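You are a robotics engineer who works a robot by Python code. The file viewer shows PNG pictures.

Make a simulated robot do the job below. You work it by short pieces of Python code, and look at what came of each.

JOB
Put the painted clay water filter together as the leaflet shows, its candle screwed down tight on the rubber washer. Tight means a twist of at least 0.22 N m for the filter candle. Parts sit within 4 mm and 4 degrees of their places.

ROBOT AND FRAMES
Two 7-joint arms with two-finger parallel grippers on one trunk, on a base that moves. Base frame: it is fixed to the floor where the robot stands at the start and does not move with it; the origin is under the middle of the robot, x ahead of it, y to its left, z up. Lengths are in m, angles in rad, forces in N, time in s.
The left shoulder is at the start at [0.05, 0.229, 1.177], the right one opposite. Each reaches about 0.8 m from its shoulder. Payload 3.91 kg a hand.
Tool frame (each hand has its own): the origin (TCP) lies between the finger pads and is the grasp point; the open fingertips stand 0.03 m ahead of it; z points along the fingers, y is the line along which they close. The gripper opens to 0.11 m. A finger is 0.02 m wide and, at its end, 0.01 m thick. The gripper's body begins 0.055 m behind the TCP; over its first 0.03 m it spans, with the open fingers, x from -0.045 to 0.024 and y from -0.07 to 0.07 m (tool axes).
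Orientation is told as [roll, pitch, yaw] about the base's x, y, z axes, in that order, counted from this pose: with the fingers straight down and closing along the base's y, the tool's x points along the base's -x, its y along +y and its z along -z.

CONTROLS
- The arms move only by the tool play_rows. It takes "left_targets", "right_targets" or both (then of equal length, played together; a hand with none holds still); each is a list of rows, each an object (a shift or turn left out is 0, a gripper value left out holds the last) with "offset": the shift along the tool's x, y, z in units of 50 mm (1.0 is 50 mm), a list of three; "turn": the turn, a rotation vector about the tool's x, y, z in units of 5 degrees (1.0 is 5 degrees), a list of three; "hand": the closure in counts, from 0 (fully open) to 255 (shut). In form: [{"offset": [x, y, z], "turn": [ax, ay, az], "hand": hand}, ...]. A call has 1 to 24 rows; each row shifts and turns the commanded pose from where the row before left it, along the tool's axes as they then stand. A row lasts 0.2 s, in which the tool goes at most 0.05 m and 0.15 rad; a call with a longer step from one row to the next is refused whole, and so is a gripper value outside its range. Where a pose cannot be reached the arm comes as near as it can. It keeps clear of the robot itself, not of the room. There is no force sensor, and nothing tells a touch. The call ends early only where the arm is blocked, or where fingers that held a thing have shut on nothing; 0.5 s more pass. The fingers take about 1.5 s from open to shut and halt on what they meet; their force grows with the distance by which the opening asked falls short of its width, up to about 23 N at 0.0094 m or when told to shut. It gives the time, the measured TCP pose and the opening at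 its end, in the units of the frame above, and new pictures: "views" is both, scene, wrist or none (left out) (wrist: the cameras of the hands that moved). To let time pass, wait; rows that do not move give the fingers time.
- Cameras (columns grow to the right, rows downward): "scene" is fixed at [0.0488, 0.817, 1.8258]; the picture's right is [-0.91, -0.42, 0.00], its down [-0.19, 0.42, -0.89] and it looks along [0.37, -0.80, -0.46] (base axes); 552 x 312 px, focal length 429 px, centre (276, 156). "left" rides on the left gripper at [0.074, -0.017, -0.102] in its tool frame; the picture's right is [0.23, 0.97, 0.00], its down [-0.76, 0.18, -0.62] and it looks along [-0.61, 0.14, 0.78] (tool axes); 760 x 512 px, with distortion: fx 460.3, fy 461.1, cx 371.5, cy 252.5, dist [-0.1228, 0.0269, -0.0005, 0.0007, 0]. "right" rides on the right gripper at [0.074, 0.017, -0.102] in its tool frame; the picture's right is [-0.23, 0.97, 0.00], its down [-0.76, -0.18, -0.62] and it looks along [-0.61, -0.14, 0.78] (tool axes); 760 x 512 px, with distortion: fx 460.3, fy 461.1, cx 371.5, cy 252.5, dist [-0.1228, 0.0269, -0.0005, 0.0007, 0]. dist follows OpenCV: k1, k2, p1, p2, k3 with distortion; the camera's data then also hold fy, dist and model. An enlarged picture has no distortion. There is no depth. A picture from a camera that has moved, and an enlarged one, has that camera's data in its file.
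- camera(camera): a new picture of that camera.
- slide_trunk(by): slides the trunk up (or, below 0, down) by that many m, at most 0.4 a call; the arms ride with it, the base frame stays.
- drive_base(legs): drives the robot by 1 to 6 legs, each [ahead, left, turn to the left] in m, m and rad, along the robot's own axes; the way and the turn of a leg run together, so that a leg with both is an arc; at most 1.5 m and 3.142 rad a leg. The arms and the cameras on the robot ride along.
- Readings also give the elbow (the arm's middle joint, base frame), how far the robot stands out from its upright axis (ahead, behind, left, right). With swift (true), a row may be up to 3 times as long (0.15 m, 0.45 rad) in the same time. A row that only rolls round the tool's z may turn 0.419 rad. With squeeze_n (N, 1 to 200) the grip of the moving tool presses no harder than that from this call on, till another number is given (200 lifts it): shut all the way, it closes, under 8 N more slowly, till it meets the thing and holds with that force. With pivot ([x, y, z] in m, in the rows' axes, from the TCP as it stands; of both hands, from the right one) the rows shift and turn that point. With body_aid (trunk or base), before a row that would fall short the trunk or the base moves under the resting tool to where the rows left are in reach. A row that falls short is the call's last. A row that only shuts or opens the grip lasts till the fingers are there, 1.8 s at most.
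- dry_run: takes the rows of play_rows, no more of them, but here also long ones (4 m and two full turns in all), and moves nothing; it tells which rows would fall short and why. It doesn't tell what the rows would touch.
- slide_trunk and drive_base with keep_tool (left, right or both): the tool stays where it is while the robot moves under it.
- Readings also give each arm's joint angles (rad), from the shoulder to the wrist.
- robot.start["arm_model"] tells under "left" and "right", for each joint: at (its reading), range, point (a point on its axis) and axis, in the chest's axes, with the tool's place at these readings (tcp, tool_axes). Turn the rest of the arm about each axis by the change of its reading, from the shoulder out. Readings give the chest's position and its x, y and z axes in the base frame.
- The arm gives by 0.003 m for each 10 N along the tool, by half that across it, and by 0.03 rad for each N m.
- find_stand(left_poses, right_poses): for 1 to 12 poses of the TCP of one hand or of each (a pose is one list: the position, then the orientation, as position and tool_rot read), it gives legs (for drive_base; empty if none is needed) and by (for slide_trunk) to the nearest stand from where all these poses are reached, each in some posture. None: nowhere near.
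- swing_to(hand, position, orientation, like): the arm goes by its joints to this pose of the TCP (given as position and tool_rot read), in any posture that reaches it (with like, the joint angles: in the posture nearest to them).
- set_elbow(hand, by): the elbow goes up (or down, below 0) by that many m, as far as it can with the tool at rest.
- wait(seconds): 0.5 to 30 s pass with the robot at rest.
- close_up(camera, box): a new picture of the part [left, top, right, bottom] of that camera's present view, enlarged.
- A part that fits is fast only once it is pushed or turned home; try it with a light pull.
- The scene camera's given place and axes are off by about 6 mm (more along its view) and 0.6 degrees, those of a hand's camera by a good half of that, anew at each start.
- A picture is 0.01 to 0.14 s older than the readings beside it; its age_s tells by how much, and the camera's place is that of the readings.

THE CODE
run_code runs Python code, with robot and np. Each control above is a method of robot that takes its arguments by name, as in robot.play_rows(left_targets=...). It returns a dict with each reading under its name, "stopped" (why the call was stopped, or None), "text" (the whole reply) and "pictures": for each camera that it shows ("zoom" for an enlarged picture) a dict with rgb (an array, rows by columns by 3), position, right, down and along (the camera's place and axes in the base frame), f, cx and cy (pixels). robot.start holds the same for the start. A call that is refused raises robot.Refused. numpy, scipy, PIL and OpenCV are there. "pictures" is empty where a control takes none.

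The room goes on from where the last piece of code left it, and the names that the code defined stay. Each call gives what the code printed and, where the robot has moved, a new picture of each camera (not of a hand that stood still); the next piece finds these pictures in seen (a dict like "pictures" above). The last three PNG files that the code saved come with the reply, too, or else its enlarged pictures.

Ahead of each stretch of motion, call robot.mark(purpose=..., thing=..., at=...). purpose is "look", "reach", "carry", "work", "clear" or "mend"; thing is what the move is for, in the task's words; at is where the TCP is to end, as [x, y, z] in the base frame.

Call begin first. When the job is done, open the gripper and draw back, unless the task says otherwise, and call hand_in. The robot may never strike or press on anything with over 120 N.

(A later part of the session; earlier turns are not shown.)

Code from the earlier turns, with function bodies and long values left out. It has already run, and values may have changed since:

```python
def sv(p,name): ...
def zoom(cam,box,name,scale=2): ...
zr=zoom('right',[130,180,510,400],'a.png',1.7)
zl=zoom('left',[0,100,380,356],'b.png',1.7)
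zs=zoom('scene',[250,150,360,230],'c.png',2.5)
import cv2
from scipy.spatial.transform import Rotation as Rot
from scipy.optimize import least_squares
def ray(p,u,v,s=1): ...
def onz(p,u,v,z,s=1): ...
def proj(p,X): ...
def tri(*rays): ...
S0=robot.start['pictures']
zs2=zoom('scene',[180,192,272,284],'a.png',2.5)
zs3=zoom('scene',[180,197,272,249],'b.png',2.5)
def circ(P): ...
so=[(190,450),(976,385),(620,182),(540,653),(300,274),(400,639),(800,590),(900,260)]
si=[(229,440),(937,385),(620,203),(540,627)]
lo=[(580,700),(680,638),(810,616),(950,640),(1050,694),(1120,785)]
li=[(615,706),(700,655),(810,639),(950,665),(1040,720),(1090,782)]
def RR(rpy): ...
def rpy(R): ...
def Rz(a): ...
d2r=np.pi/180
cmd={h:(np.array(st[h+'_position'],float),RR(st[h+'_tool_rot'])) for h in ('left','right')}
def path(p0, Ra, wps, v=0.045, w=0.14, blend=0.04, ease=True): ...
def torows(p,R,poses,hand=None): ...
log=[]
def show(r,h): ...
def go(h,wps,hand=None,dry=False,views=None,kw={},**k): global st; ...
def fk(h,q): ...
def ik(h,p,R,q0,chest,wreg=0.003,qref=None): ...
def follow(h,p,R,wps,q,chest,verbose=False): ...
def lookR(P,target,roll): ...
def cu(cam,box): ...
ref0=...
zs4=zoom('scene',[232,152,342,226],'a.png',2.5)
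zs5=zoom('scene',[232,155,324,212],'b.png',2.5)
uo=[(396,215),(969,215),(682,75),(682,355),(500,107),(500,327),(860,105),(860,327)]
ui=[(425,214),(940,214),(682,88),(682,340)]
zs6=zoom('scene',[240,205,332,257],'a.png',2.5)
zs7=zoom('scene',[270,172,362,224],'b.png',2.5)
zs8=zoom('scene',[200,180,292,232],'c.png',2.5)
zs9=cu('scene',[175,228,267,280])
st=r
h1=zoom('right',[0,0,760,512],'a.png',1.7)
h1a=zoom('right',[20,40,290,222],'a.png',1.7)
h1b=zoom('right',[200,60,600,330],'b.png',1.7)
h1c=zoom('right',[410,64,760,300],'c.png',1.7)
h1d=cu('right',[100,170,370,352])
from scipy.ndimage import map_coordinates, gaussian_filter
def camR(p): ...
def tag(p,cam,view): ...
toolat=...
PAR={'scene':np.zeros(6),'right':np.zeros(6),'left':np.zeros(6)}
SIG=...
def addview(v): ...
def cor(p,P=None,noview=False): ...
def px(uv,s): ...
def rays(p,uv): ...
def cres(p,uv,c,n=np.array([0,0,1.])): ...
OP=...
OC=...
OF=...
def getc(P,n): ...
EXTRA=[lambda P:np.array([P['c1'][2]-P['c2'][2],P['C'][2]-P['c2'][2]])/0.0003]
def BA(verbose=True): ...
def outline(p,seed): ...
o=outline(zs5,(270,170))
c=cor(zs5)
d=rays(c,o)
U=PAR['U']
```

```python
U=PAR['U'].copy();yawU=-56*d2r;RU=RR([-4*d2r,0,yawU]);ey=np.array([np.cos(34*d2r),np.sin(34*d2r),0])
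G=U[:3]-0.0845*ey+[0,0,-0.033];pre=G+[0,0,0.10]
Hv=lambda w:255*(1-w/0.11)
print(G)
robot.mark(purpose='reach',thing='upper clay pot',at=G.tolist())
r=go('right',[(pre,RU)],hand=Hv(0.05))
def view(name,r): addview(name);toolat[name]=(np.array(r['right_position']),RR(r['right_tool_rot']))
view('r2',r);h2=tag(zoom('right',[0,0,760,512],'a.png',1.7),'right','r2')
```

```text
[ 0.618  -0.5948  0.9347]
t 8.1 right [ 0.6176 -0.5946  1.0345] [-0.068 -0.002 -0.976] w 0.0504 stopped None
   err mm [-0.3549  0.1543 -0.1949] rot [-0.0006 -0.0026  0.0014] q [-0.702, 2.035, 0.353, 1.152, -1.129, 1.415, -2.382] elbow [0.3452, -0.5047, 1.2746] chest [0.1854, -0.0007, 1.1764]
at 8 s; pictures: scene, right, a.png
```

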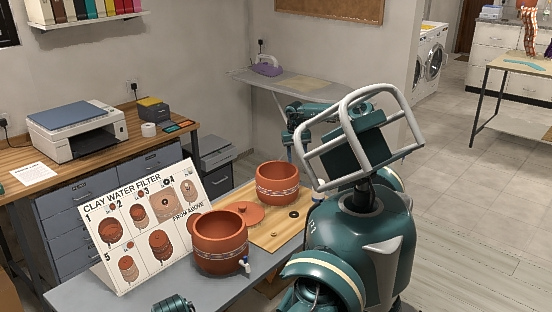

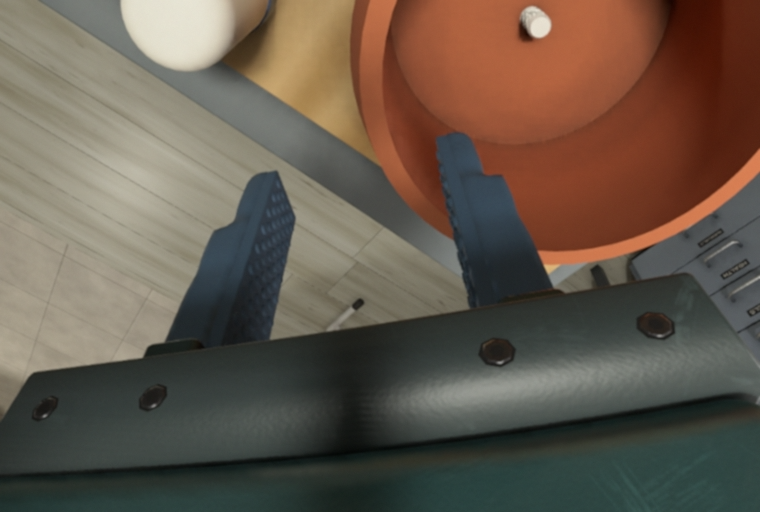

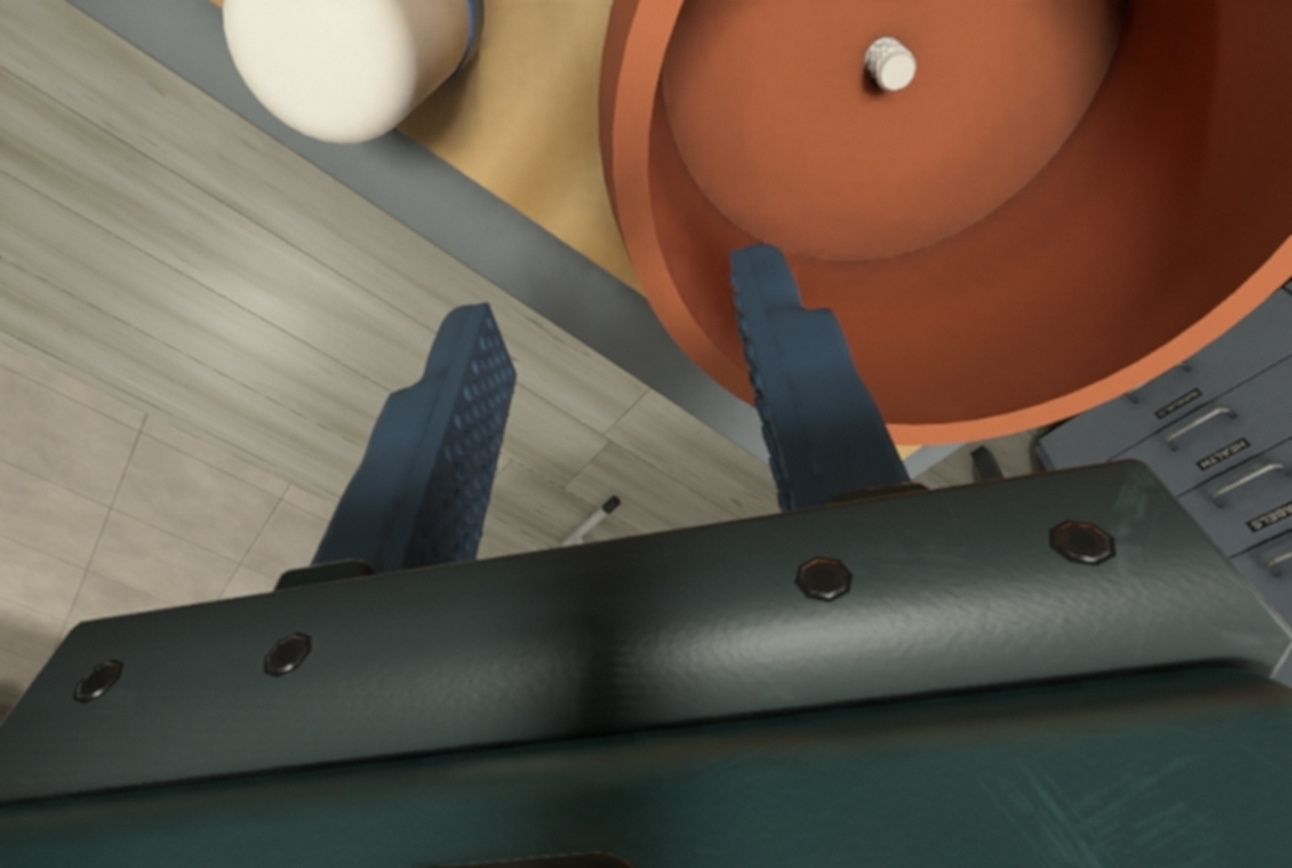

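```python
def circle3(c,n=np.array([0,0,1.]),N=120):
    a=np.linspace(0,2*np.pi,N,endpoint=False);e1=np.cross([0,1,0],n);e1/=np.linalg.norm(e1);e2=np.cross(n,e1)
    return c[:3]+c[3]*(np.outer(np.cos(a),e1)+np.outer(np.sin(a),e2))
def snap(p,c,n=np.array([0,0,1.]),win=4,N=160,thr=4,tol=0.5,pc=None,mask=None):
    pc=pc or cor(p);uv=proj(pc,circle3(c,n,N));t=np.roll(uv,-1,0)-np.roll(uv,1,0);t/=np.linalg.norm(t,axis=1)[:,None];nn=np.c_[t[:,1],-t[:,0]]
    im=gaussian_filter(p['rgb'].astype(float),(0.7,0.7,0));H,Wd=im.shape[:2];s=np.arange(-win,win+.01,0.1);out=[]
    for a,b in zip(uv,nn):
        if not(win+1<a[0]<Wd-win-2 and win+1<a[1]<H-win-2):continue
        if mask is not None and not mask(*a):continue
        q=a+np.outer(s,b);f=lambda q:np.stack([map_coordinates(im[...,k],[q[:,1],q[:,0]],order=1) for k in range(3)],1)
        g=gaussian_filter(np.linalg.norm(f(q+0.5*b)-f(q-0.5*b),axis=1),5);i=g.argmax()
        if g[i]>thr and 4<i<len(s)-5:out.append(q[i])
    out=np.array(out)
    if len(out)<6:return out
    best=None;rng=np.random.default_rng(0);d=rays(pc,out);X=pc['position']+d*(((c[:3]-pc['position'])@n)/(d@n))[:,None]
    for _ in range(150):
        k=circ(X[rng.choice(len(X),4,replace=False)]);z=c[2]-((k[0]-c[0])*n[0]+(k[1]-c[1])*n[1])/n[2]
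        ok=abs(cres(pc,out,np.array([k[0],k[1],z,k[2]]),n))<tol
        if best is None or ok.sum()>best.sum():best=ok
    return out[best]
def draw(p,sets,name,s=1.7):
    im=cv2.resize(p['rgb'],None,fx=s,fy=s,interpolation=cv2.INTER_CUBIC)
    for uv,col in zip(sets,[(0,255,0),(0,255,255),(255,0,255),(255,255,0),(0,0,255),(255,0,0)]*3):
        for a in uv:
            if np.all(abs(a)<3000):cv2.circle(im,tuple(int(round(16*((x+.5)*s-.5))) for x in a),20,col,-1,cv2.LINE_AA,4)
    sv(im,name)
OC+=[('Uo',h2,px([(612,140),(660,320),(940,445),(1200,345)],1.7)),('Ui',h2,px([(649,160),(700,325),(940,423),(1200,322)],1.7))]
BA(False)
new=[]
for n,p,uv in OC:
    q=snap(p,getc(PAR,n),win=3) if n[0] in 'LU' and n!='Lid' else uv
    print(n,p['view'],len(q),end='; ');new.append((n,p,q if len(q)>=6 else uv))
OC=new;EXTRA.append(lambda P:(P['L'][3:]-P['U'][3:])/0.0002);BA()
draw(h2,[uv for n,p,uv in OC if p is h2],'a.png');draw(h1c,[uv for n,p,uv in OC if p is h1c],'b.png')
h2a=tag(zoom('right',[470,0,600,88],'c.png',1.7),'right','r2')
```

```text
Lo None 156; Li None 160; Lo l0 59; Li l0 57; Lo r1 62; Li r1 59; Uo None 158; Ui None 160; Uo r1 28; Ui r1 28; W None 4; W r1 4; W r0 3; Lid None 4; Lid r1 4; C None 5; C r1 3; Uo r2 60; Ui r2 66; scene [ 0.0074  0.0053 -0.0023  0.0012 -0.0091  0.0043] sd mm [2.3 1.9 3.  1.  1.4 1.3]
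right [ 0.0033  0.0015  0.002  -0.0038  0.0027 -0.0032] sd mm [0.3 0.6 1.1 1.6 1.4 1.4]
left [-0.0004 -0.0018 -0.0022  0.0027 -0.0015 -0.0004] sd mm [0.4 0.7 1.2 2.6 2.4 1.7]
r0 [ 0.0001  0.0008 -0.0006 -0.0012 -0.0002  0.0002] sd mm [0.5 0.5 0.5 0.9 0.9 0.9]
l0 [-0.0002 -0.0002  0.0002  0.0002 -0.0002  0.0001] sd mm [0.5 0.5 0.6 1.  1.  1. ]
r1 [-0.0003 -0.0002 -0.0004  0.0009  0.0001  0.0012] sd mm [0.4 0.4 0.4 0.9 0.9 0.9]
c1 [ 0.4437 -0.6202  0.8465] sd mm [0.7 1.  1.6]
c2 [ 0.5503 -0.2152  0.8464] sd mm [0.8 0.6 1.6]
peg [ 0.5879 -0.3073  0.8584] sd mm [0.9 0.6 1.7]
tap [ 0.5816 -0.0882  0.9186] sd mm [1.  0.7 1.6]
L [ 0.6932 -0.1206  0.9893  0.084   0.0758] sd mm [1.  0.6 1.4 0.2 0.2]
U [ 0.6841 -0.5465  0.9718  0.0841  0.0759] sd mm [0.7 0.8 1.4 0.2 0.2]
W [ 0.5686 -0.4503  0.8533  0.02  ] sd mm [0.7 0.7 1.6 0.1]
Lid [ 0.7473 -0.3638  0.8586  0.0857] sd mm [1.1 0.7 1.7 0.3]
C [ 0.5226 -0.5961  0.8466  0.0272] sd mm [0.7 1.  1.6 0.3]
fin [-0.0004  0.0008 -0.0004] sd mm [0.2 0.4 0.9]
r2 [ 0.0005 -0.0008  0.0005  0.0004 -0.0001 -0.0002] sd mm [0.5 0.5 0.5 1.  1.  1. ]
[('scene', 1.1), ('right', 1.0), ('left', 0.5), ('r0', 0.9), ('l0', 0.2), ('r1', 0.7), ('fin', 0.9), ('r2', 0.7), ('c1', 0.9), ('c1', 0.6), ('c1', 0.4), ('c2', 0.4), ('c2', 0.4), ('c2', 0.7), ('peg', 0.5), ('peg', 0.1), ('peg', 0.3), ('peg', 0.4), ('tap', 0.9), ('tap', 0.6), ('tap', 0.1), ('Lo:None', 0.1), ('Li:None', 0.1), ('Lo:l0', 0.1), ('Li:l0', 0.1), ('Lo:r1', 0.1), ('Li:r1', 0.1), ('Uo:None', 0.1), ('Ui:None', 0.1), ('Uo:r1', 0.1), ('Ui:r1', 0.1), ('W:None', 0.5), ('W:r1', 1.5), ('W:r0', 0.3), ('Lid:None', 1.1), ('Lid:r1', 1.5), ('C:None', 1.3), ('C:r1', 0.3), ('Uo:r2', 0.2), ('Ui:r2', 0.1), ('fin', 1.7), ('fin', 1.8), ('fin', 0.9), ('fin', 2.2), ('fin', 0.1), ('fin', 0.4), ('fin', 0.8), ('fin', 0.4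), ('x', 0.3), ('x', 0.4)]
at 8 s; pictures: a.png, b.png, c.png
```

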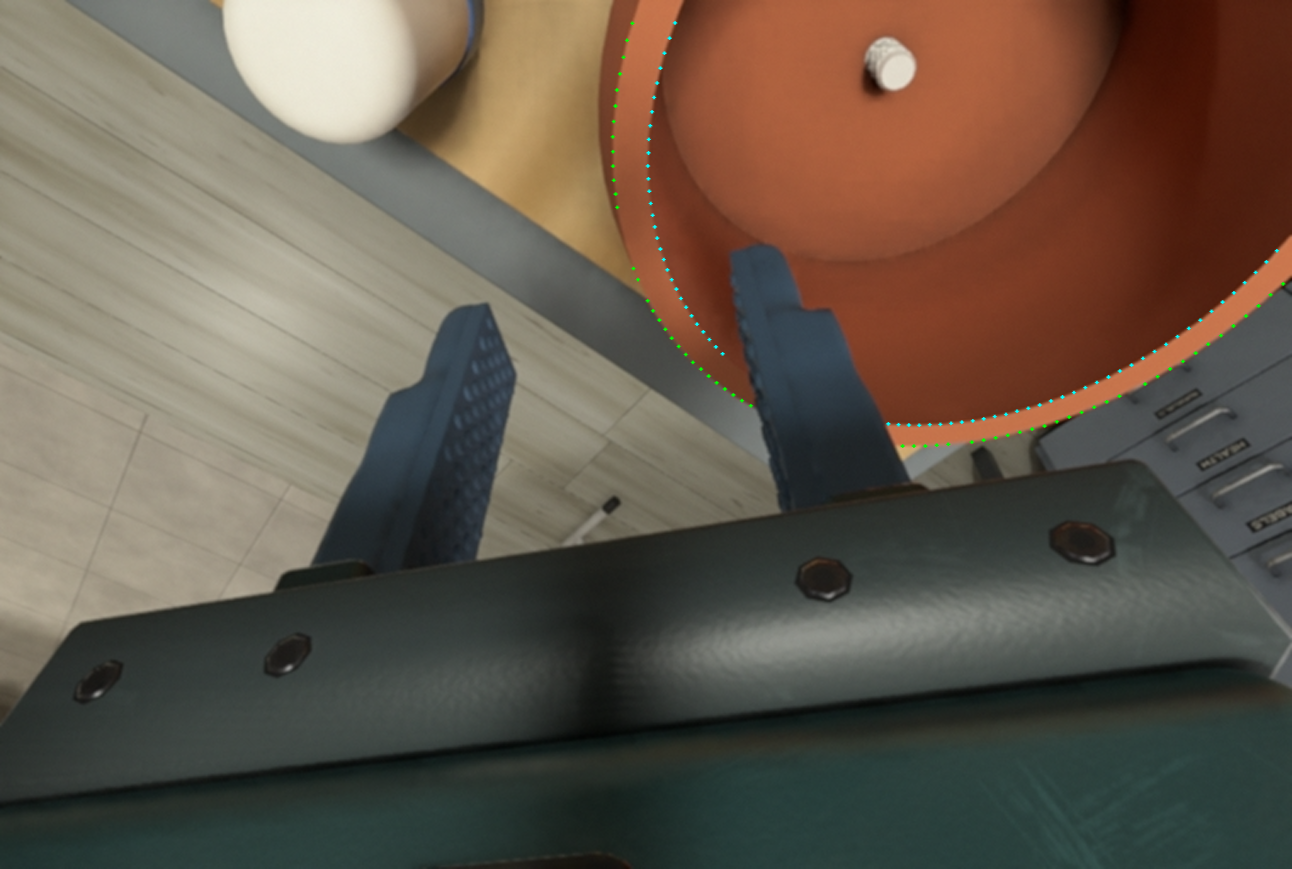

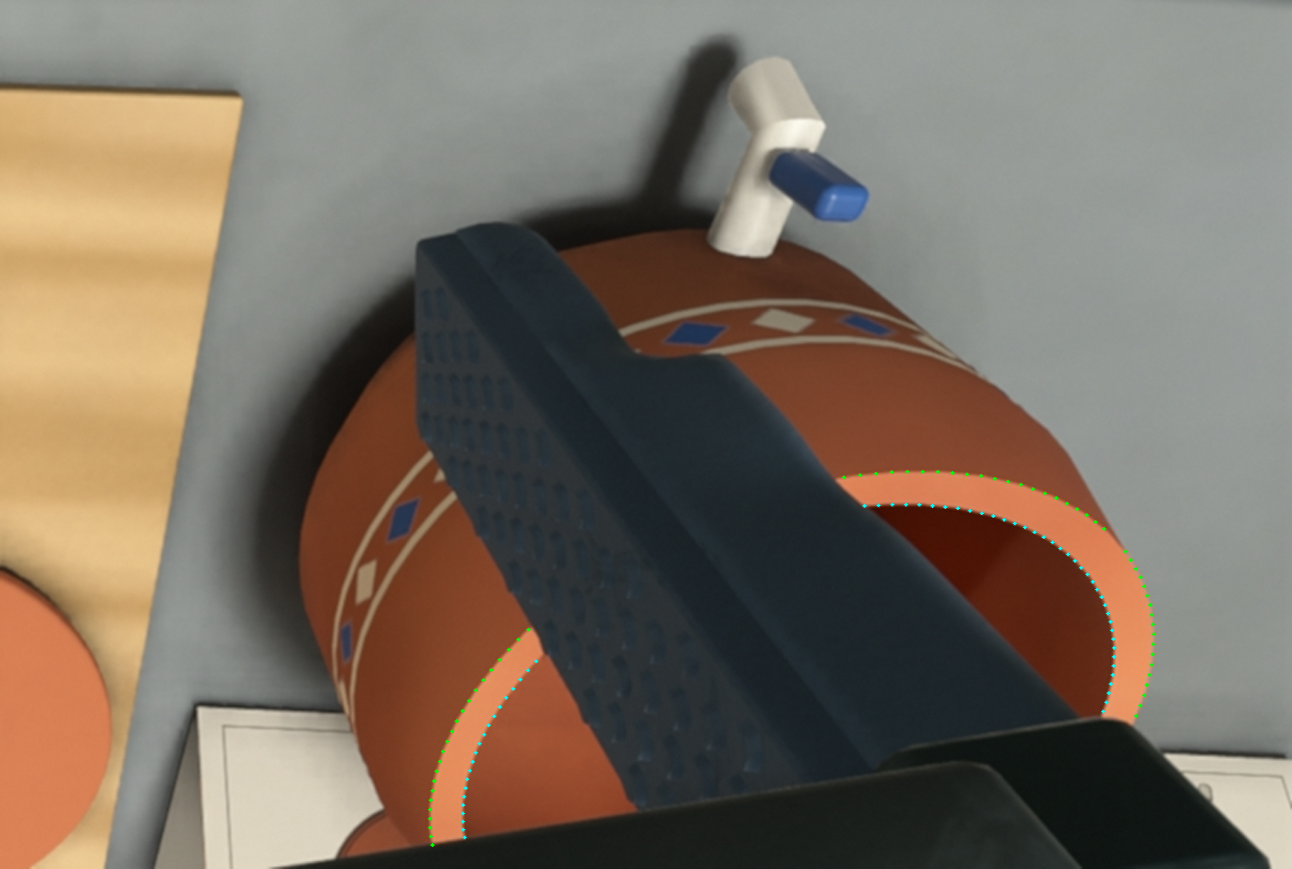

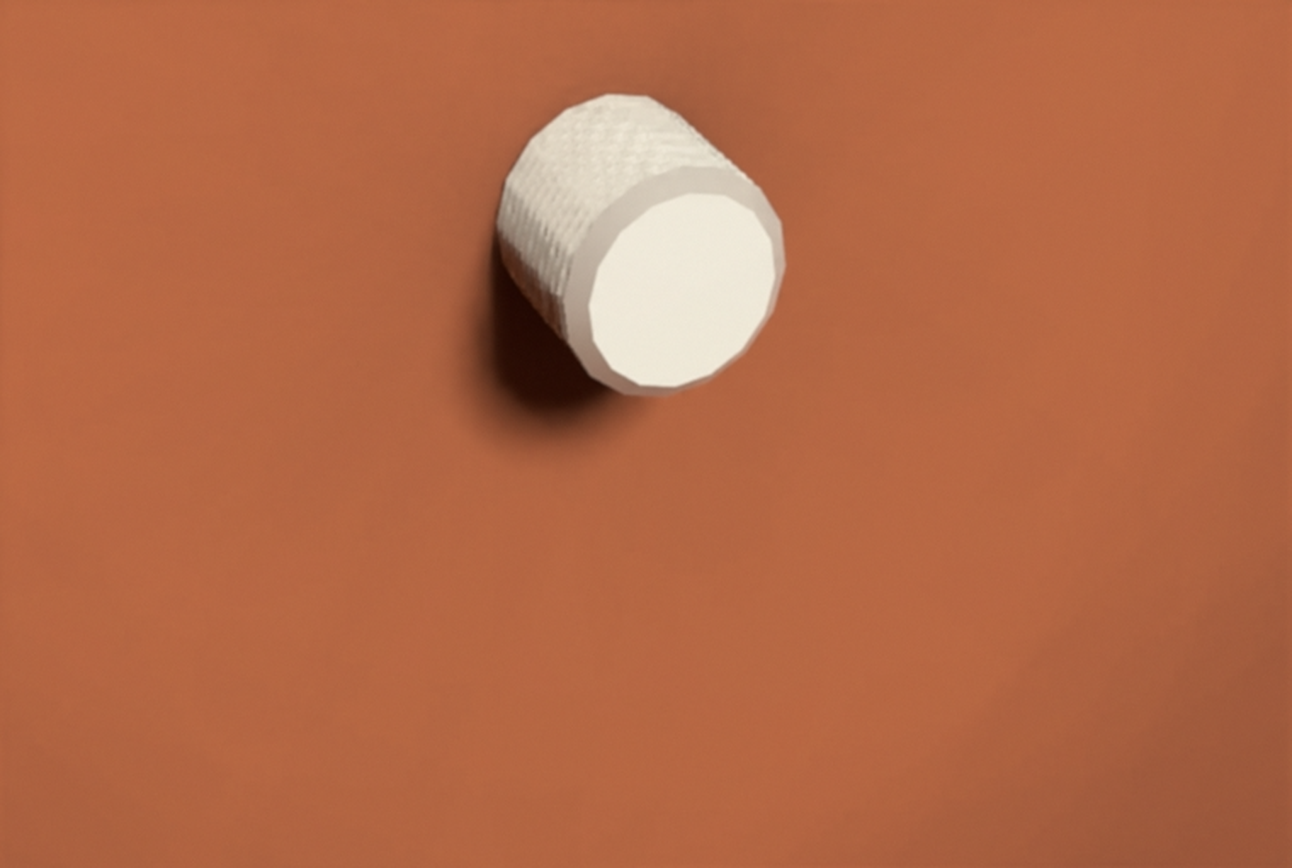

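```python
U=PAR['U'].copy();L=PAR['L'].copy();ax=(U[:3],np.array([0,0,1.]));c=cor(h2a)
top=tri(ray(c,682,290,1.7),ax);base=tri(ray(c,603,204,1.7),ax);print(top,base,U[2]-top[0][2],U[2]-base[0][2])
print('top r',circ([onz(c,*q,top[0][2],1.7) for q in [(589,305),(775,276),(700,194),(660,387)]]),circ([onz(c,*q,top[0][2]-.001,1.7) for q in [(564,298),(786,263),(700,167),(650,396)]]))
for dz in (0.09,0.1,0.11):print(dz,circ([onz(cor(h2),*q,U[2]-dz,1.7) for q in [(662,80),(700,193),(850,262),(1000,205),(1095,85)]]))
def oncyl(p,u,v,s,c,r):
    o,d=ray(cor(p),u,v,s);a=d[:2]@d[:2];e=o[:2]-c[:2];b=e@d[:2];t=(-b-np.sqrt(b*b-a*(e@e-r*r)))/a;X=o+t*d
    return round(np.arctan2(X[1]-c[1],X[0]-c[0])/d2r,1),round(X[2]-c[2],4)
print('upper blue',[oncyl(zs5,*q,2.5,U,0.09) for q in [(457,475),(572,515),(712,524),(844,500),(941,448)]])
print('lower blue',[oncyl(zs2,*q,2.5,L,0.096) for q in [(475,522),(571,549),(684,543),(786,507)]])
print('lower blue',[oncyl(h1c,*q,1.7,L,0.096) for q in [(694,334),(867,325),(403,519)]],'tap',np.arctan2(*(PAR['tap']-L[:3])[[1,0]])/d2r)
```

```text
(array([ 0.6841, -0.5465,  0.8871]), [0.0, 0.0]) (array([ 0.6841, -0.5464,  0.866 ]), [0.0001, 0.0001]) 0.08476665978463316 0.10577069219298996
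top r [ 0.6842 -0.5465  0.005   0.    ] [ 0.6839 -0.5464  0.006   0.0001]
0.09 [ 0.6786 -0.5466  0.0705  0.0002]
0.1 [ 0.6817 -0.5477  0.0732  0.0002]
0.11 [ 0.6848 -0.5487  0.076   0.0002]
upper blue [(np.float64(68.6), np.float64(-0.0531)), (np.float64(94.5), np.float64(-0.0528)), (np.float64(120.5), np.float64(-0.0528)), (np.float64(146.2), np.float64(-0.0528)), (np.float64(172.1), np.float64(-0.0529))]
lower blue [(np.float64(82.8), np.float64(-0.0531)), (np.float64(106.6), np.float64(-0.0542)), (np.float64(131.3), np.float64(-0.054)), (np.float64(155.8), np.float64(-0.0538))]
lower blue [(np.float64(-175.2), np.float64(-0.0515)), (np.float64(162.1), np.float64(-0.0475)), (np.float64(-127.2), np.float64(-0.0515))] tap 163.81395559149652
at 8 s; pictures: none, as the robot has not moved
```

```python
G=U[:3]-0.0840*ey+[0,0,-0.033]
r=go('right',[(G,RU)],v=0.03)
def grip(h,val,**k):
    global st
    r=robot.play_rows(**{h+'_targets':[{'hand':int(round(val))}]},**k);st=r;log.append(r);show(r,h);return r
r=grip('right',255)
view('r3',r);h3=tag(cu('right',[0,0,760,512]),'right','r3')
s3=tag(zoom('scene',[222,140,346,210],'a.png',2.5),'scene',None)
draw(h3,[proj(cor(h3),circle3(getc(PAR,n))) for n in ('Uo','Ui')],'b.png')
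```

```text
t 9.6 right [ 0.6162 -0.593   0.9389] [-0.068 -0.002 -0.976] w 0.0504 stopped None
   err mm [1.7081 0.4483 0.0833] rot [-0.0006 -0.0026  0.0014] q [-0.93, 2.018, 0.358, 1.171, -1.1, 1.185, -2.375] elbow [0.3583, -0.502, 1.2484] chest [0.1854, -0.0006, 1.1764]
t 10.8 right [ 0.6139 -0.5924  0.9384] [-0.08   0.001 -0.971] w 0.0112 stopped None
   err mm [-0.5919  1.0483 -0.4167] rot [-0.0049  0.009   0.0064] q [-0.937, 2.026, 0.356, 1.169, -1.1, 1.194, -2.377] elbow [0.3626, -0.5027, 1.2426] chest [0.1854, -0.0005, 1.1764]
at 11 s; pictures: scene, right, a.png, b.png
```

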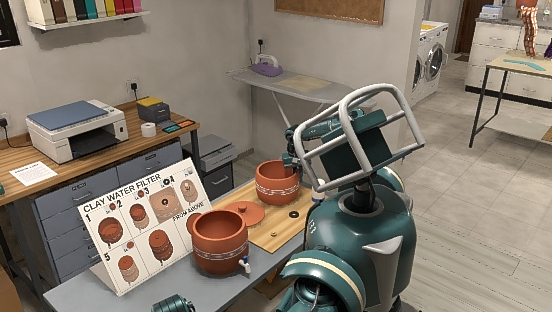

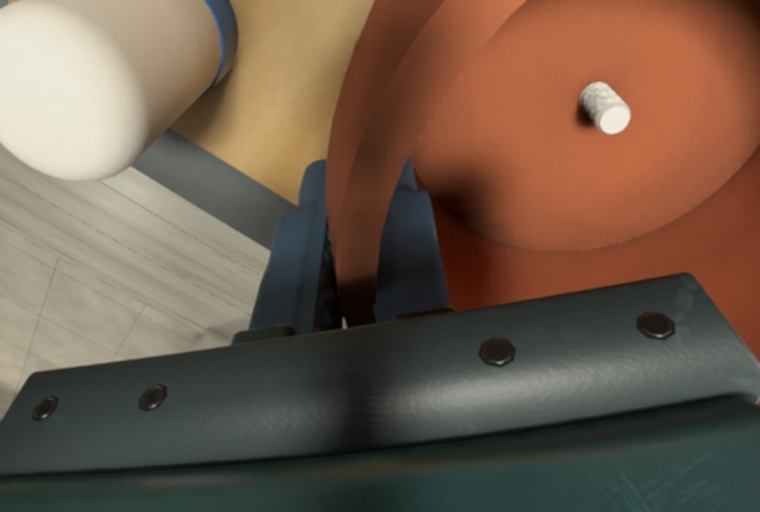

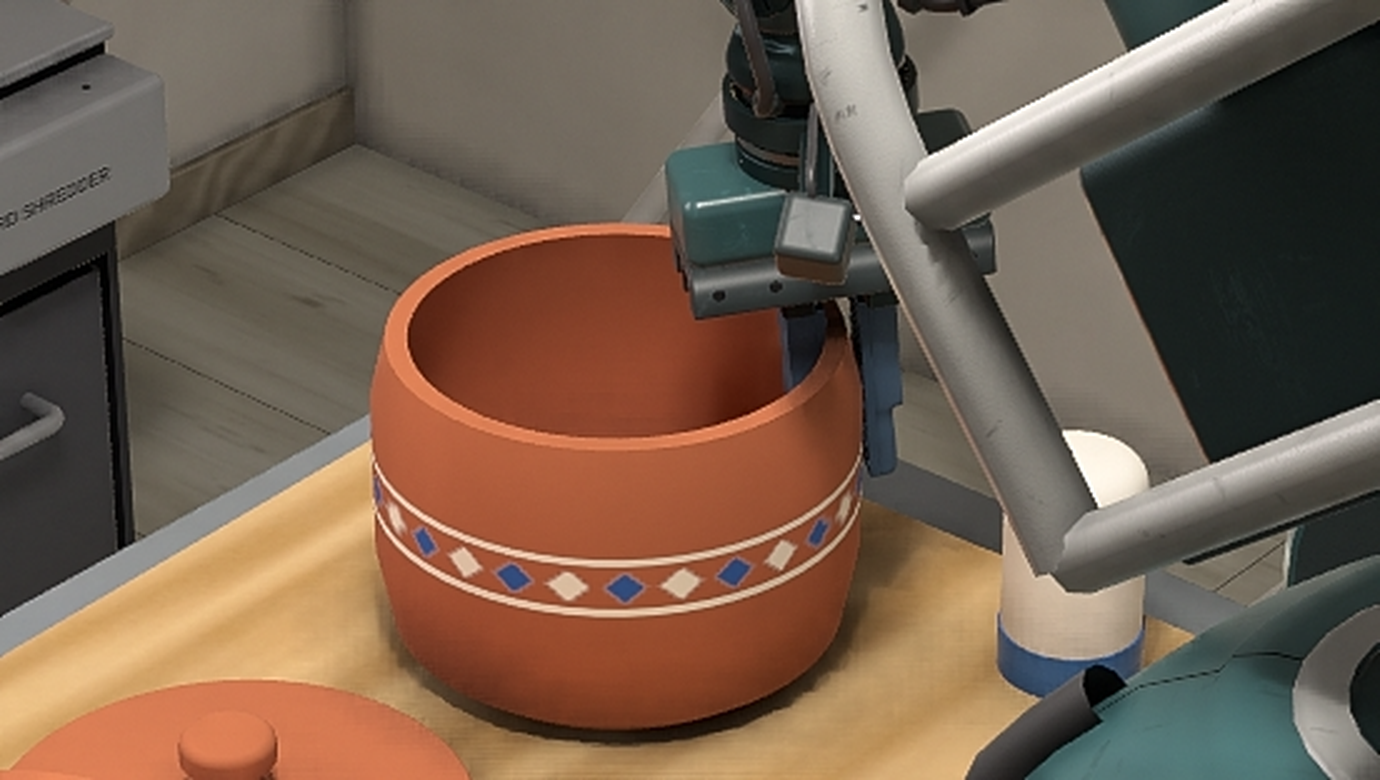

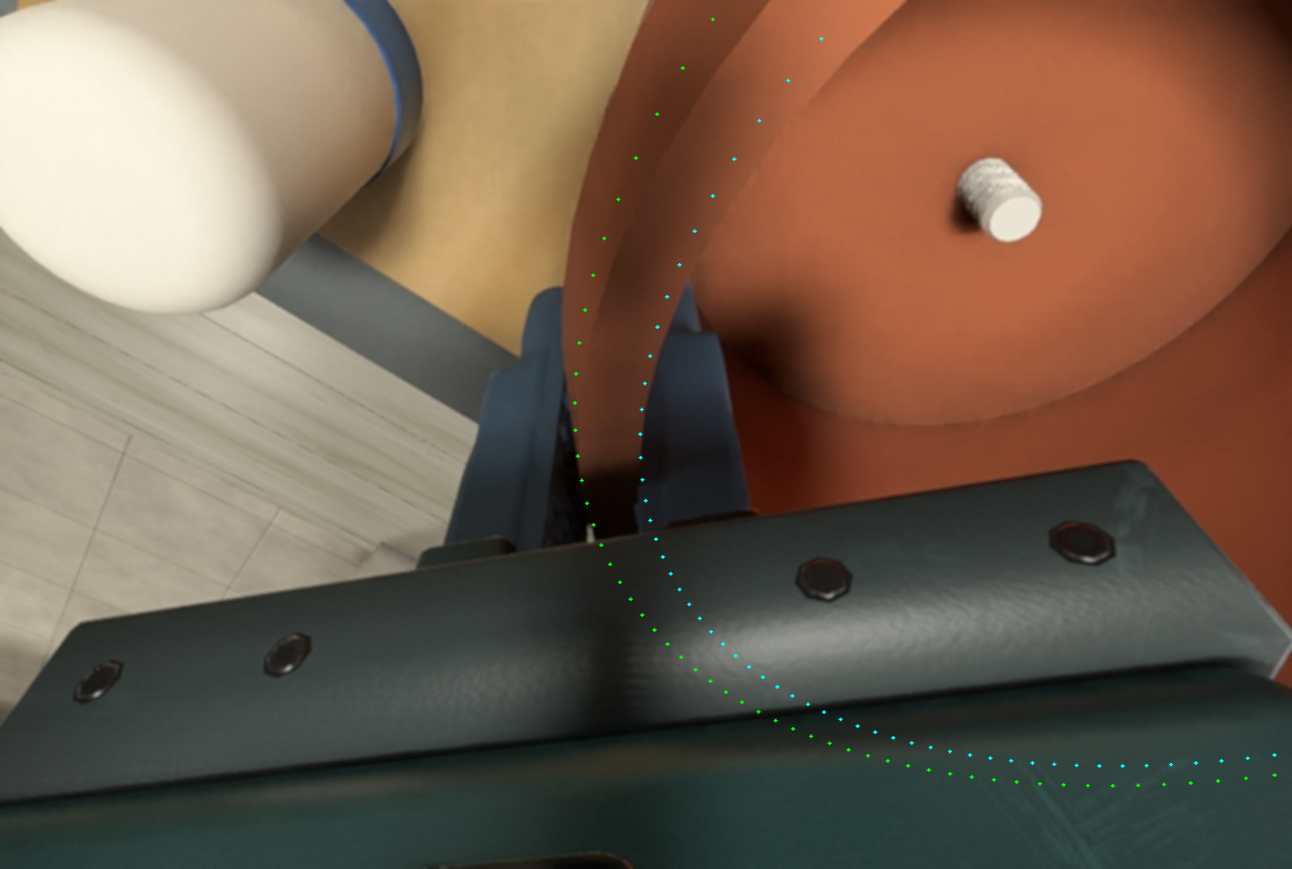

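```python
robot.mark(purpose='carry',thing='upper clay pot',at=[0.634,-0.18,1.072])
r=go('right',[(G+[0,0,0.03],RU)],v=0.015)
view('r4',r);h4=tag(cu('right',[0,0,760,512]),'right','r4')
s4=tag(zoom('scene',[222,140,346,210],'a.png',2.5),'scene',None)
```

```text
t 11.9 right [ 0.6135 -0.5931  0.9697] [-0.075 -0.004 -0.972] w 0.0107 stopped None
   err mm [-0.9919  0.3483  0.8833] rot [-0.0062  0.002   0.0054] q [-0.831, 2.016, 0.335, 1.19, -1.124, 1.26, -2.368] elbow [0.3517, -0.5063, 1.254] chest [0.1849, -0.0007, 1.1765]
at 12 s; pictures: scene, right, a.png
```

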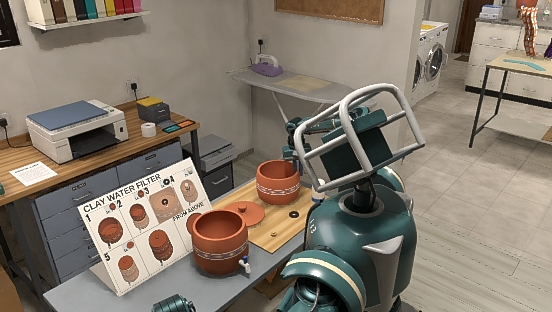

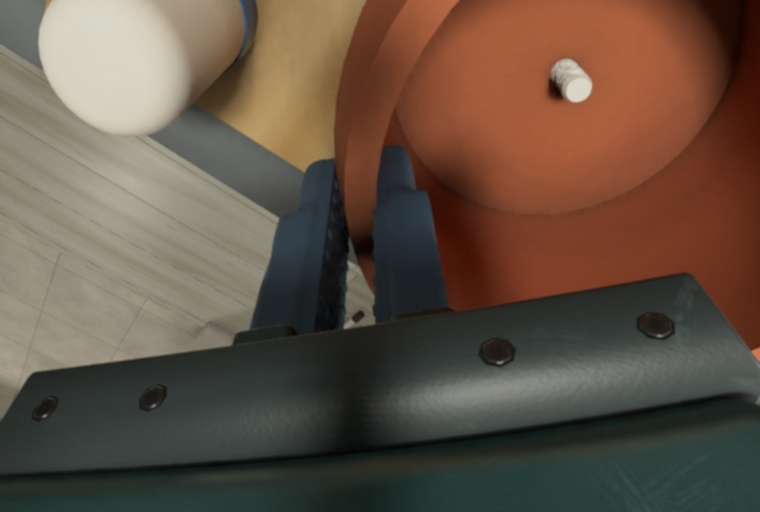

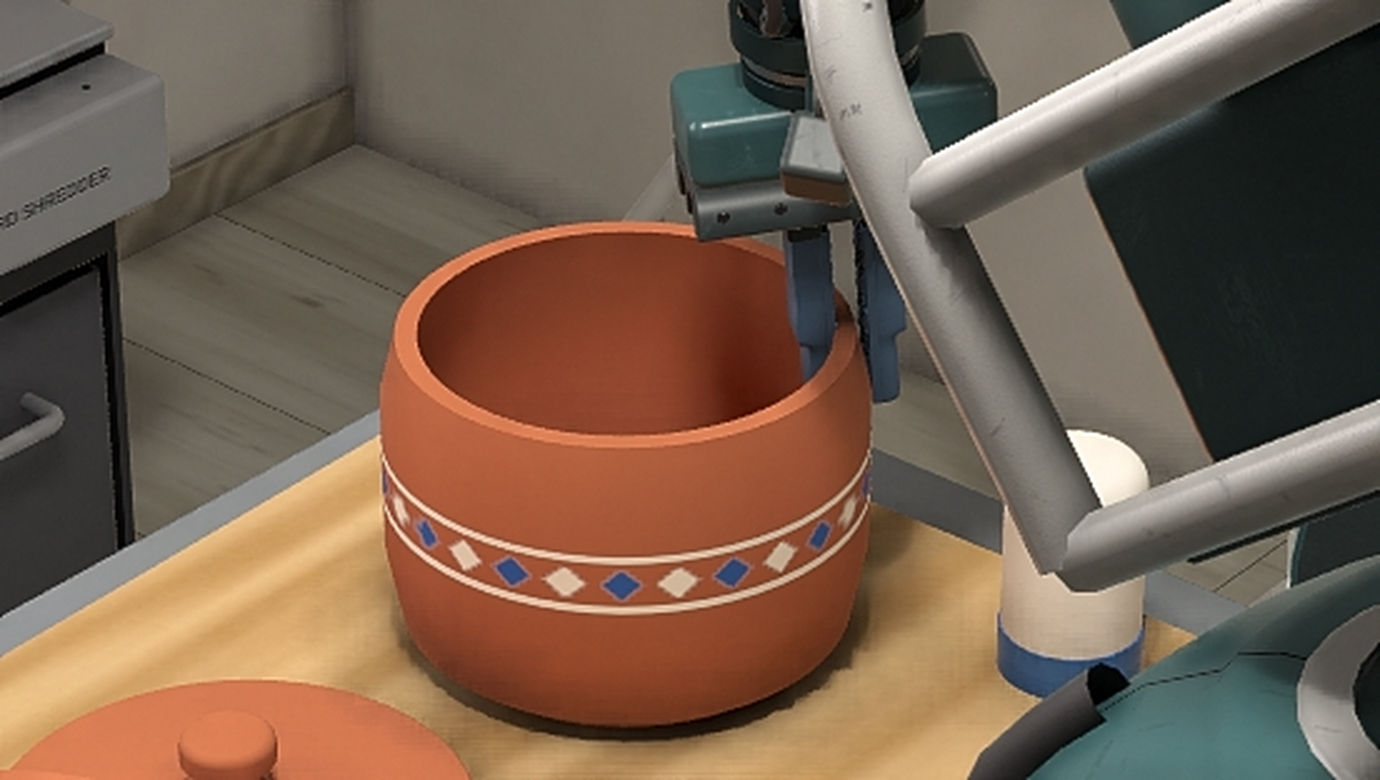

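```python
print(log[-2]['text']);print(log[-1]['text'])
def nrm(x): n=np.array([x[3],x[4],1.]);return n/np.linalg.norm(n)
def fitpot(x0,pics,studs=(),wins=(6,3,2),prior=None,name=None):
    x=np.array(x0,float);ro,ri=PAR['U'][3:]
    for win in wins:
        obs=[(cor(p),snap(p,np.r_[x[:3],rr],nrm(x),win=win,tol=1.0 if win>3 else 0.6),rr) for p in pics for rr in (ro,ri)]
        def f(x):
            o=[cres(c,uv,np.r_[x[:3],rr],nrm(x))/0.3/np.sqrt(max(1,len(uv)/30)) for c,uv,rr in obs if len(uv)>5]
            o+=[(proj(cor(p),x[:3]-0.0848*nrm(x))[0]-uv)/p['f']*0.2/0.0007 for p,uv in studs]
            o+=[(x-x0)/(prior if prior is not None else np.array([.05,.05,.05,.2,.2]))]
            return np.concatenate(o)
        s=least_squares(f,x,loss='soft_l1',x_scale=0.001);x=s.x
    print('pot',x[:3],'tilt deg',x[3:]/d2r,'sd',np.sqrt(np.diag(np.linalg.inv(s.jac.T@s.jac)))*1000,'rms',np.sqrt(np.mean(s.fun**2)),[len(o[1]) for o in obs],'stud res',s.fun[-5-2*len(studs):-5])
    if name:draw(pics[0],[o[1] for o in obs[:2]],name,2.5 if pics[0]['cam']=='scene' else 1.7)
    return x
x3=fitpot([0.688,-0.552,0.9718,0,0],[s3],[(h3,px((1014,219),1.7))])
draw(h4,[],'b.png')
a=h4['rgb'].astype(int);m=(a[...,2]>205)&(np.arange(760)[None]>500);n,lab,stt,cen=cv2.connectedComponentsWithStats(cv2.erode(m.astype(np.uint8),np.ones((5,5))));print(stt,cen)
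x4=fitpot([0.685,-0.554,0.9718,0,0],[s4],[(h4,cen[1+stt[1:,4].argmax()])],name='a.png')
```

```text
time: 10.8
left_position: [0.436, 0.3822, 0.9988]
left_tool_rot: [-0.002, 0.17, 0.001]
left_grip_width: 0.1098
left_joint angles: [1.655, 1.712, -1.606, 2.328, -1.445, 1.751, -2.515]
left_elbow: [0.2122, 0.5379, 1.173]
right_position: [0.6139, -0.5924, 0.9384]
right_tool_rot: [-0.08, 0.001, -0.971]
right_grip_width: 0.0112
right_joint angles: [-0.937, 2.026, 0.356, 1.169, -1.1, 1.194, -2.377]
right_elbow: [0.3626, -0.5027, 1.2426]
right joints allow a turn about the tool's z of: [5.934, -0.698]
trunk travel left (down, up): [-0.396, 0.107]
robot x, y, heading: [0.1895, -0.0027, 0.002]
stands out: [0.494, 0.295, 0.601, 0.642]
chest position: [0.1854, -0.0005, 1.1764]
chest axes: [[1.0, 0.0017, 0.0001], [-0.0017, 1.0, -0.0002], [-0.0001, 0.0002, 1.0]]
time: 11.9
left_position: [0.4357, 0.382, 0.999]
left_tool_rot: [-0.002, 0.17, 0.001]
left_grip_width: 0.1098
left_joint angles: [1.653, 1.712, -1.606, 2.328, -1.447, 1.751, -2.515]
left_elbow: [0.2122, 0.5379, 1.173]
right_position: [0.6135, -0.5931, 0.9697]
right_tool_rot: [-0.075, -0.004, -0.972]
right_grip_width: 0.0107
right_joint angles: [-0.831, 2.016, 0.335, 1.19, -1.124, 1.26, -2.368]
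right_elbow: [0.3517, -0.5063, 1.254]
right joints allow a turn about the tool's z of: [5.934, -0.524]
trunk travel left (down, up): [-0.396, 0.107]
robot x, y, heading: [0.1895, -0.0027, 0.002]
stands out: [0.493, 0.295, 0.601, 0.642]
chest position: [0.1849, -0.0007, 1.1765]
chest axes: [[1.0, 0.0015, 0.0006], [-0.0015, 1.0, -0.0001], [-0.0006, 0.0001, 1.0]]
pot [ 0.6871 -0.5516  0.9733] tilt deg [ 1.8208 -0.8908] sd [0.3121 0.5609 0.3694 1.5814 1.3859] rms 1.0091664978135648 [79, 71] stud res [ 0.0216 -0.2966]
[[     0      0    760    511 388143]
 [   553     93     19     17    217]] [[379.3979 255.0862]
 [562.1567 100.7926]]
pot [ 0.6841 -0.5559  0.972 ] tilt deg [ 0.256  -2.3696] sd [0.3007 0.625  0.3971 1.4581 1.3501] rms 0.9070574161553728 [64, 43] stud res [2.3165 0.1145]
at 12 s; pictures: b.png, a.png
```

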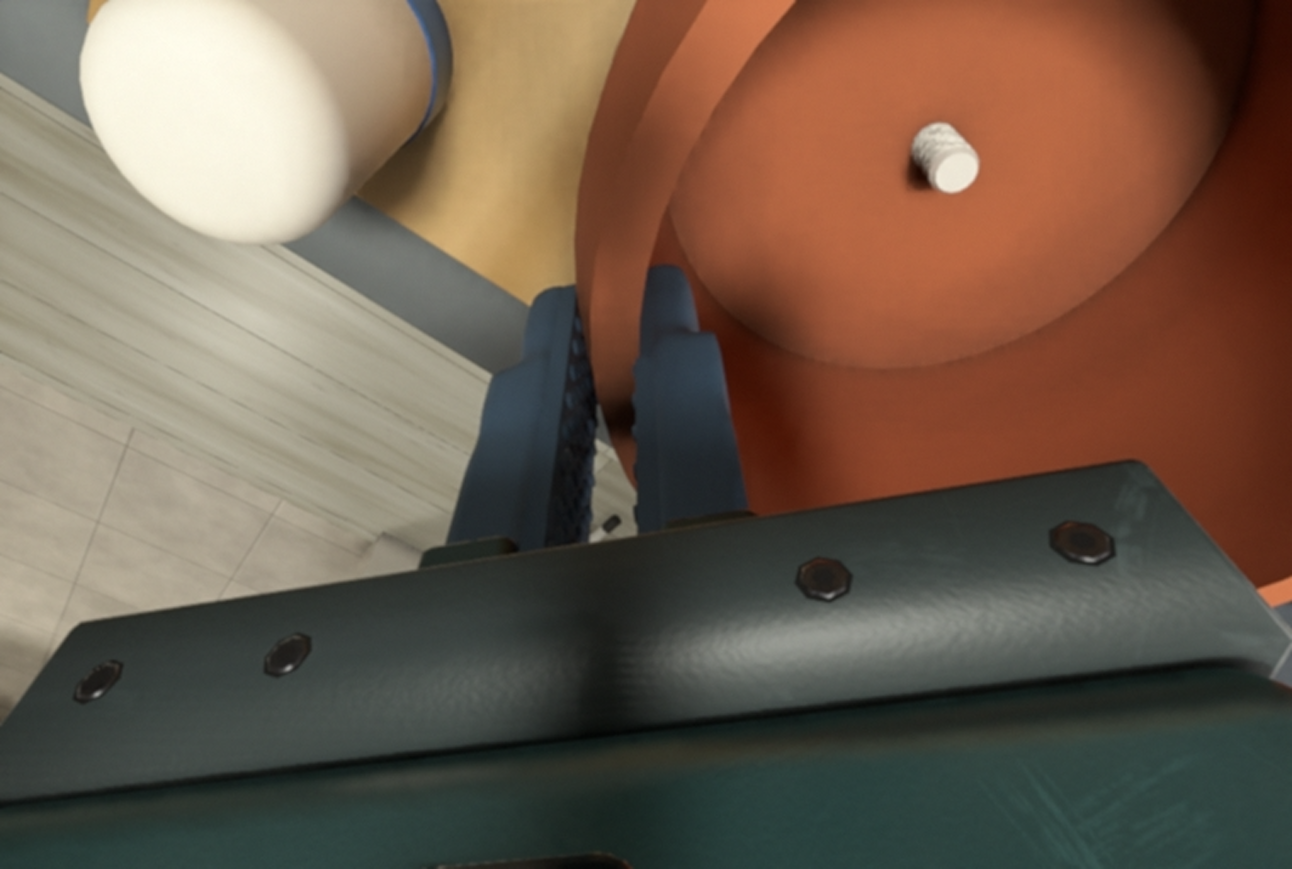

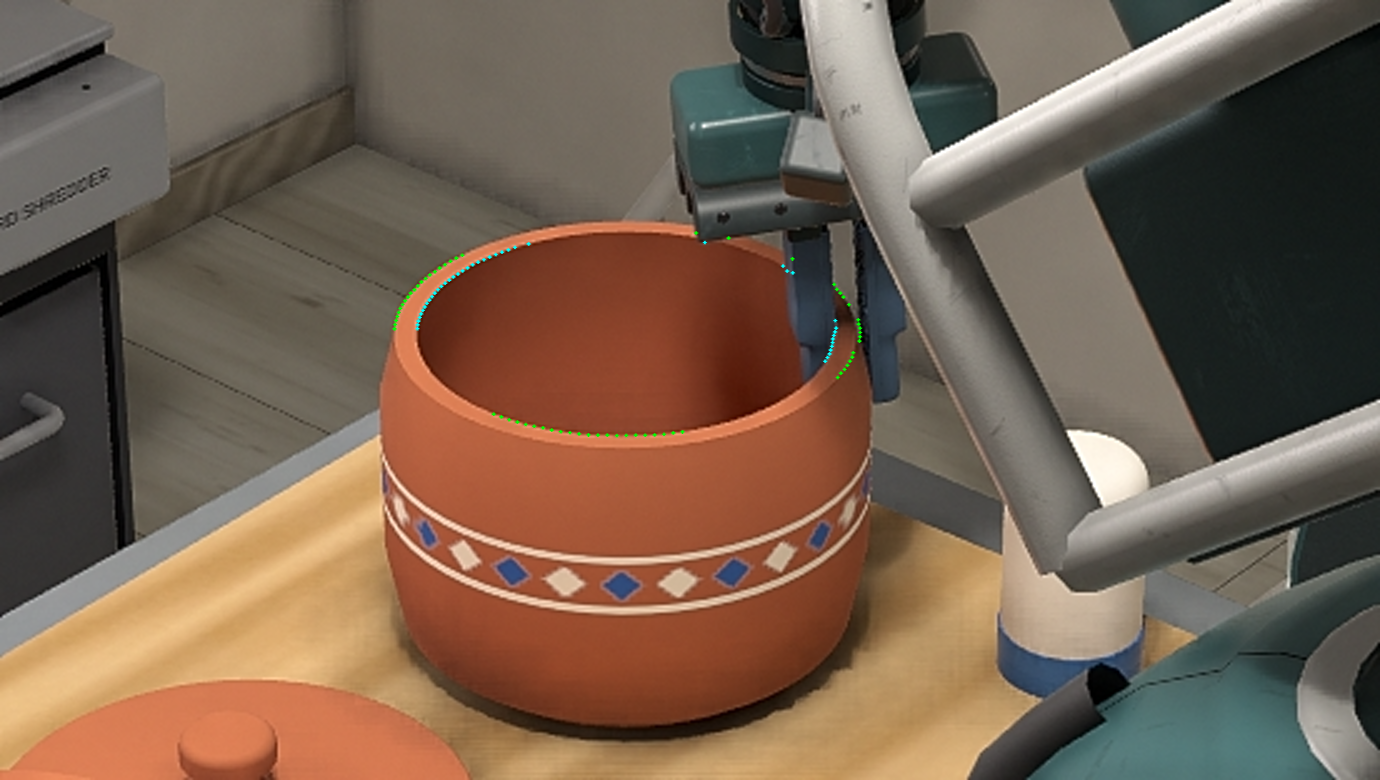

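```python
def snap2(p,c,n,sign,win=4,N=200,thr=3,pc=None,w=(1,0,-0.3)):
    pc=pc or cor(p);X=circle3(c,n,N);uv=proj(pc,X);t=np.roll(uv,-1,0)-np.roll(uv,1,0);t/=np.linalg.norm(t,axis=1)[:,None];nn=np.c_[t[:,1],-t[:,0]]
    nn*=np.sign(((proj(pc,circle3(c*[1,1,1,1.01],n,N))-uv)*nn).sum(1))[:,None]
    im=gaussian_filter(p['rgb'].astype(float)@np.array(w),0.7);H,Wd=im.shape;s=np.arange(-win,win+.01,0.1);out=[]
    for a,b,x in zip(uv,nn,X):
        if (x-pc['position'])@pc['along']<0.02 or not(win+1<a[0]<Wd-win-2 and win+1<a[1]<H-win-2):continue
        q=a+np.outer(s,b);f=lambda q:map_coordinates(im,[q[:,1],q[:,0]],order=1)
        g=gaussian_filter(sign*(f(q+0.5*b)-f(q-0.5*b)),5);i=g.argmax()
        if g[i]>thr and 4<i<len(s)-5:out.append(q[i])
    return np.array(out)
def fitpot(x0,pics,studs=(),wins=(8,4,2,1.5),prior=None,name=None):
    x=np.array(x0,float);ro,ri=PAR['U'][3:]
    for win in wins:
        obs=[(cor(p),snap2(p,np.r_[x[:3],rr],nrm(x),sg,win=win),rr) for p in pics for rr,sg in ((ro,-1),(ri,1))]
        def f(x):
            o=[cres(c,uv,np.r_[x[:3],rr],nrm(x))/0.4 for c,uv,rr in obs if len(uv)>5]
            o+=[(proj(cor(p),x[:3]-0.0848*nrm(x))[0]-uv)/p['f']*0.2/0.0005 for p,uv in studs]
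            o+=[(x-x0)/(prior if prior is not None else np.array([.05,.05,.05,.2,.2]))]
            return np.concatenate(o)
        s=least_squares(f,x,loss='soft_l1' if win>3 else 'cauchy',x_scale=0.001);x=s.x
    print('pot',x[:3],'tilt deg',x[3:]/d2r,'sd',np.sqrt(np.diag(np.linalg.inv(s.jac.T@s.jac)))*1000,'med',np.median(abs(s.fun)),[len(o[1]) for o in obs],'stud res',s.fun[-5-2*len(studs):-5])
    if name:draw(pics[0],[proj(cor(pics[0]),circle3(np.r_[x[:3],rr],nrm(x))) for rr in (ro,ri)],name,2.5 if pics[0]['cam']=='scene' else 1.7)
    return x
x3=fitpot([0.688,-0.552,0.9718,0,0],[s3],[(h3,px((1014,219),1.7))])
x4=fitpot([0.685,-0.554,0.9718,0,0],[s4],[(h4,px((955,173),1.7))],name='a.png')
```

```text
pot [ 0.6863 -0.5508  0.9716] tilt deg [ 0.021  -0.0175] sd [0.3033 0.584  0.3814 0.7674 0.6881] med 0.23455590427712925 [145, 160] stud res [1.8252 0.5267]
pot [ 0.6836 -0.5529  0.9721] tilt deg [ 0.06   -0.0267] sd [0.233  0.4617 0.2969 0.6663 0.5824] med 0.23458502543462836 [162, 176] stud res [2.5604 0.2729]
at 12 s; pictures: a.png
```

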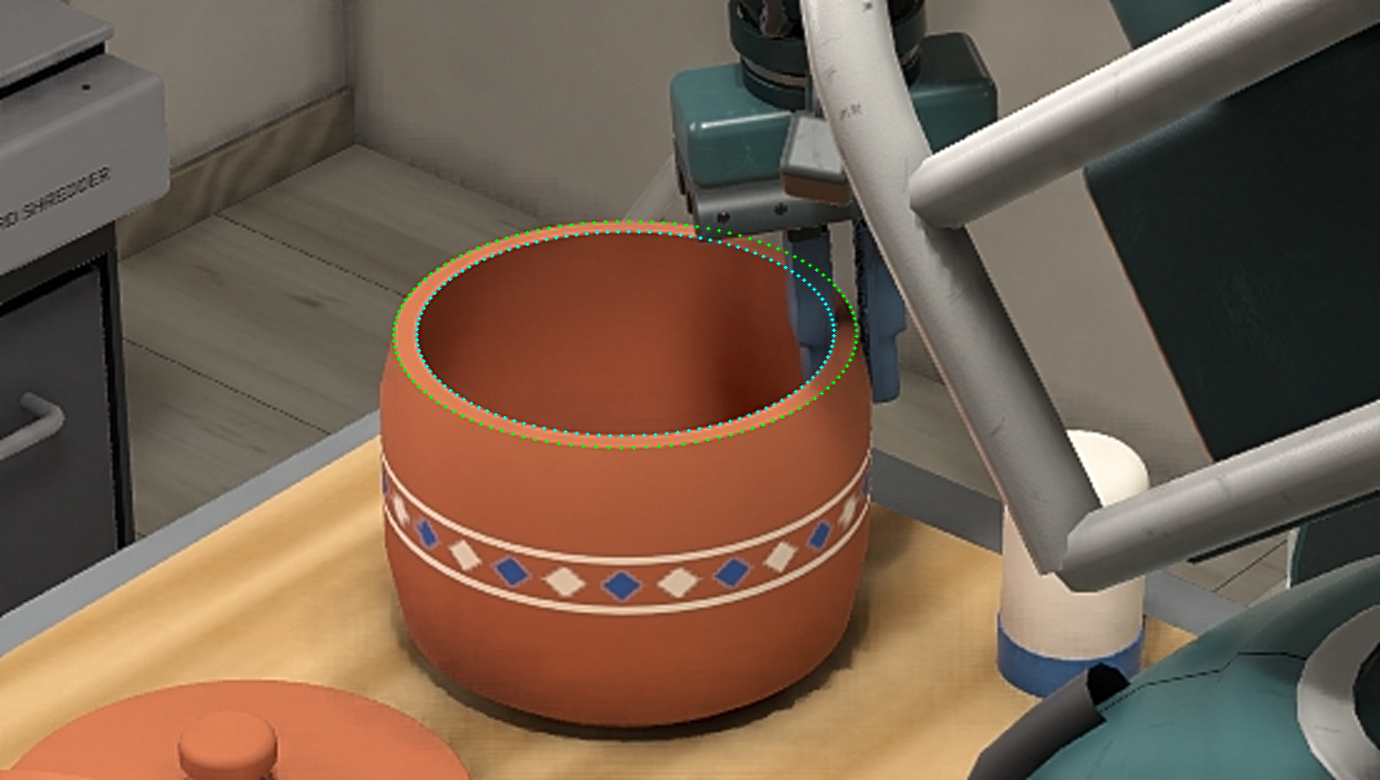

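```python
zoom('right',[230,130,500,340],'a.png',1.7)
zoom('scene',[278,148,318,182],'b.png',2.5)
print(log[-1].keys())
```

```text
dict_keys(['stopped', 'text', 'time', 'left_position', 'left_tool_rot', 'left_grip_width', 'left_joint angles', 'left_elbow', 'right_position', 'right_tool_rot', 'right_grip_width', 'right_joint angles', 'right_elbow', "right joints allow a turn about the tool's z of", 'trunk travel left (down, up)', 'robot x, y, heading', 'stands out', 'chest position', 'chest axes', 'pictures'])
at 12 s; pictures: a.png, b.png
```

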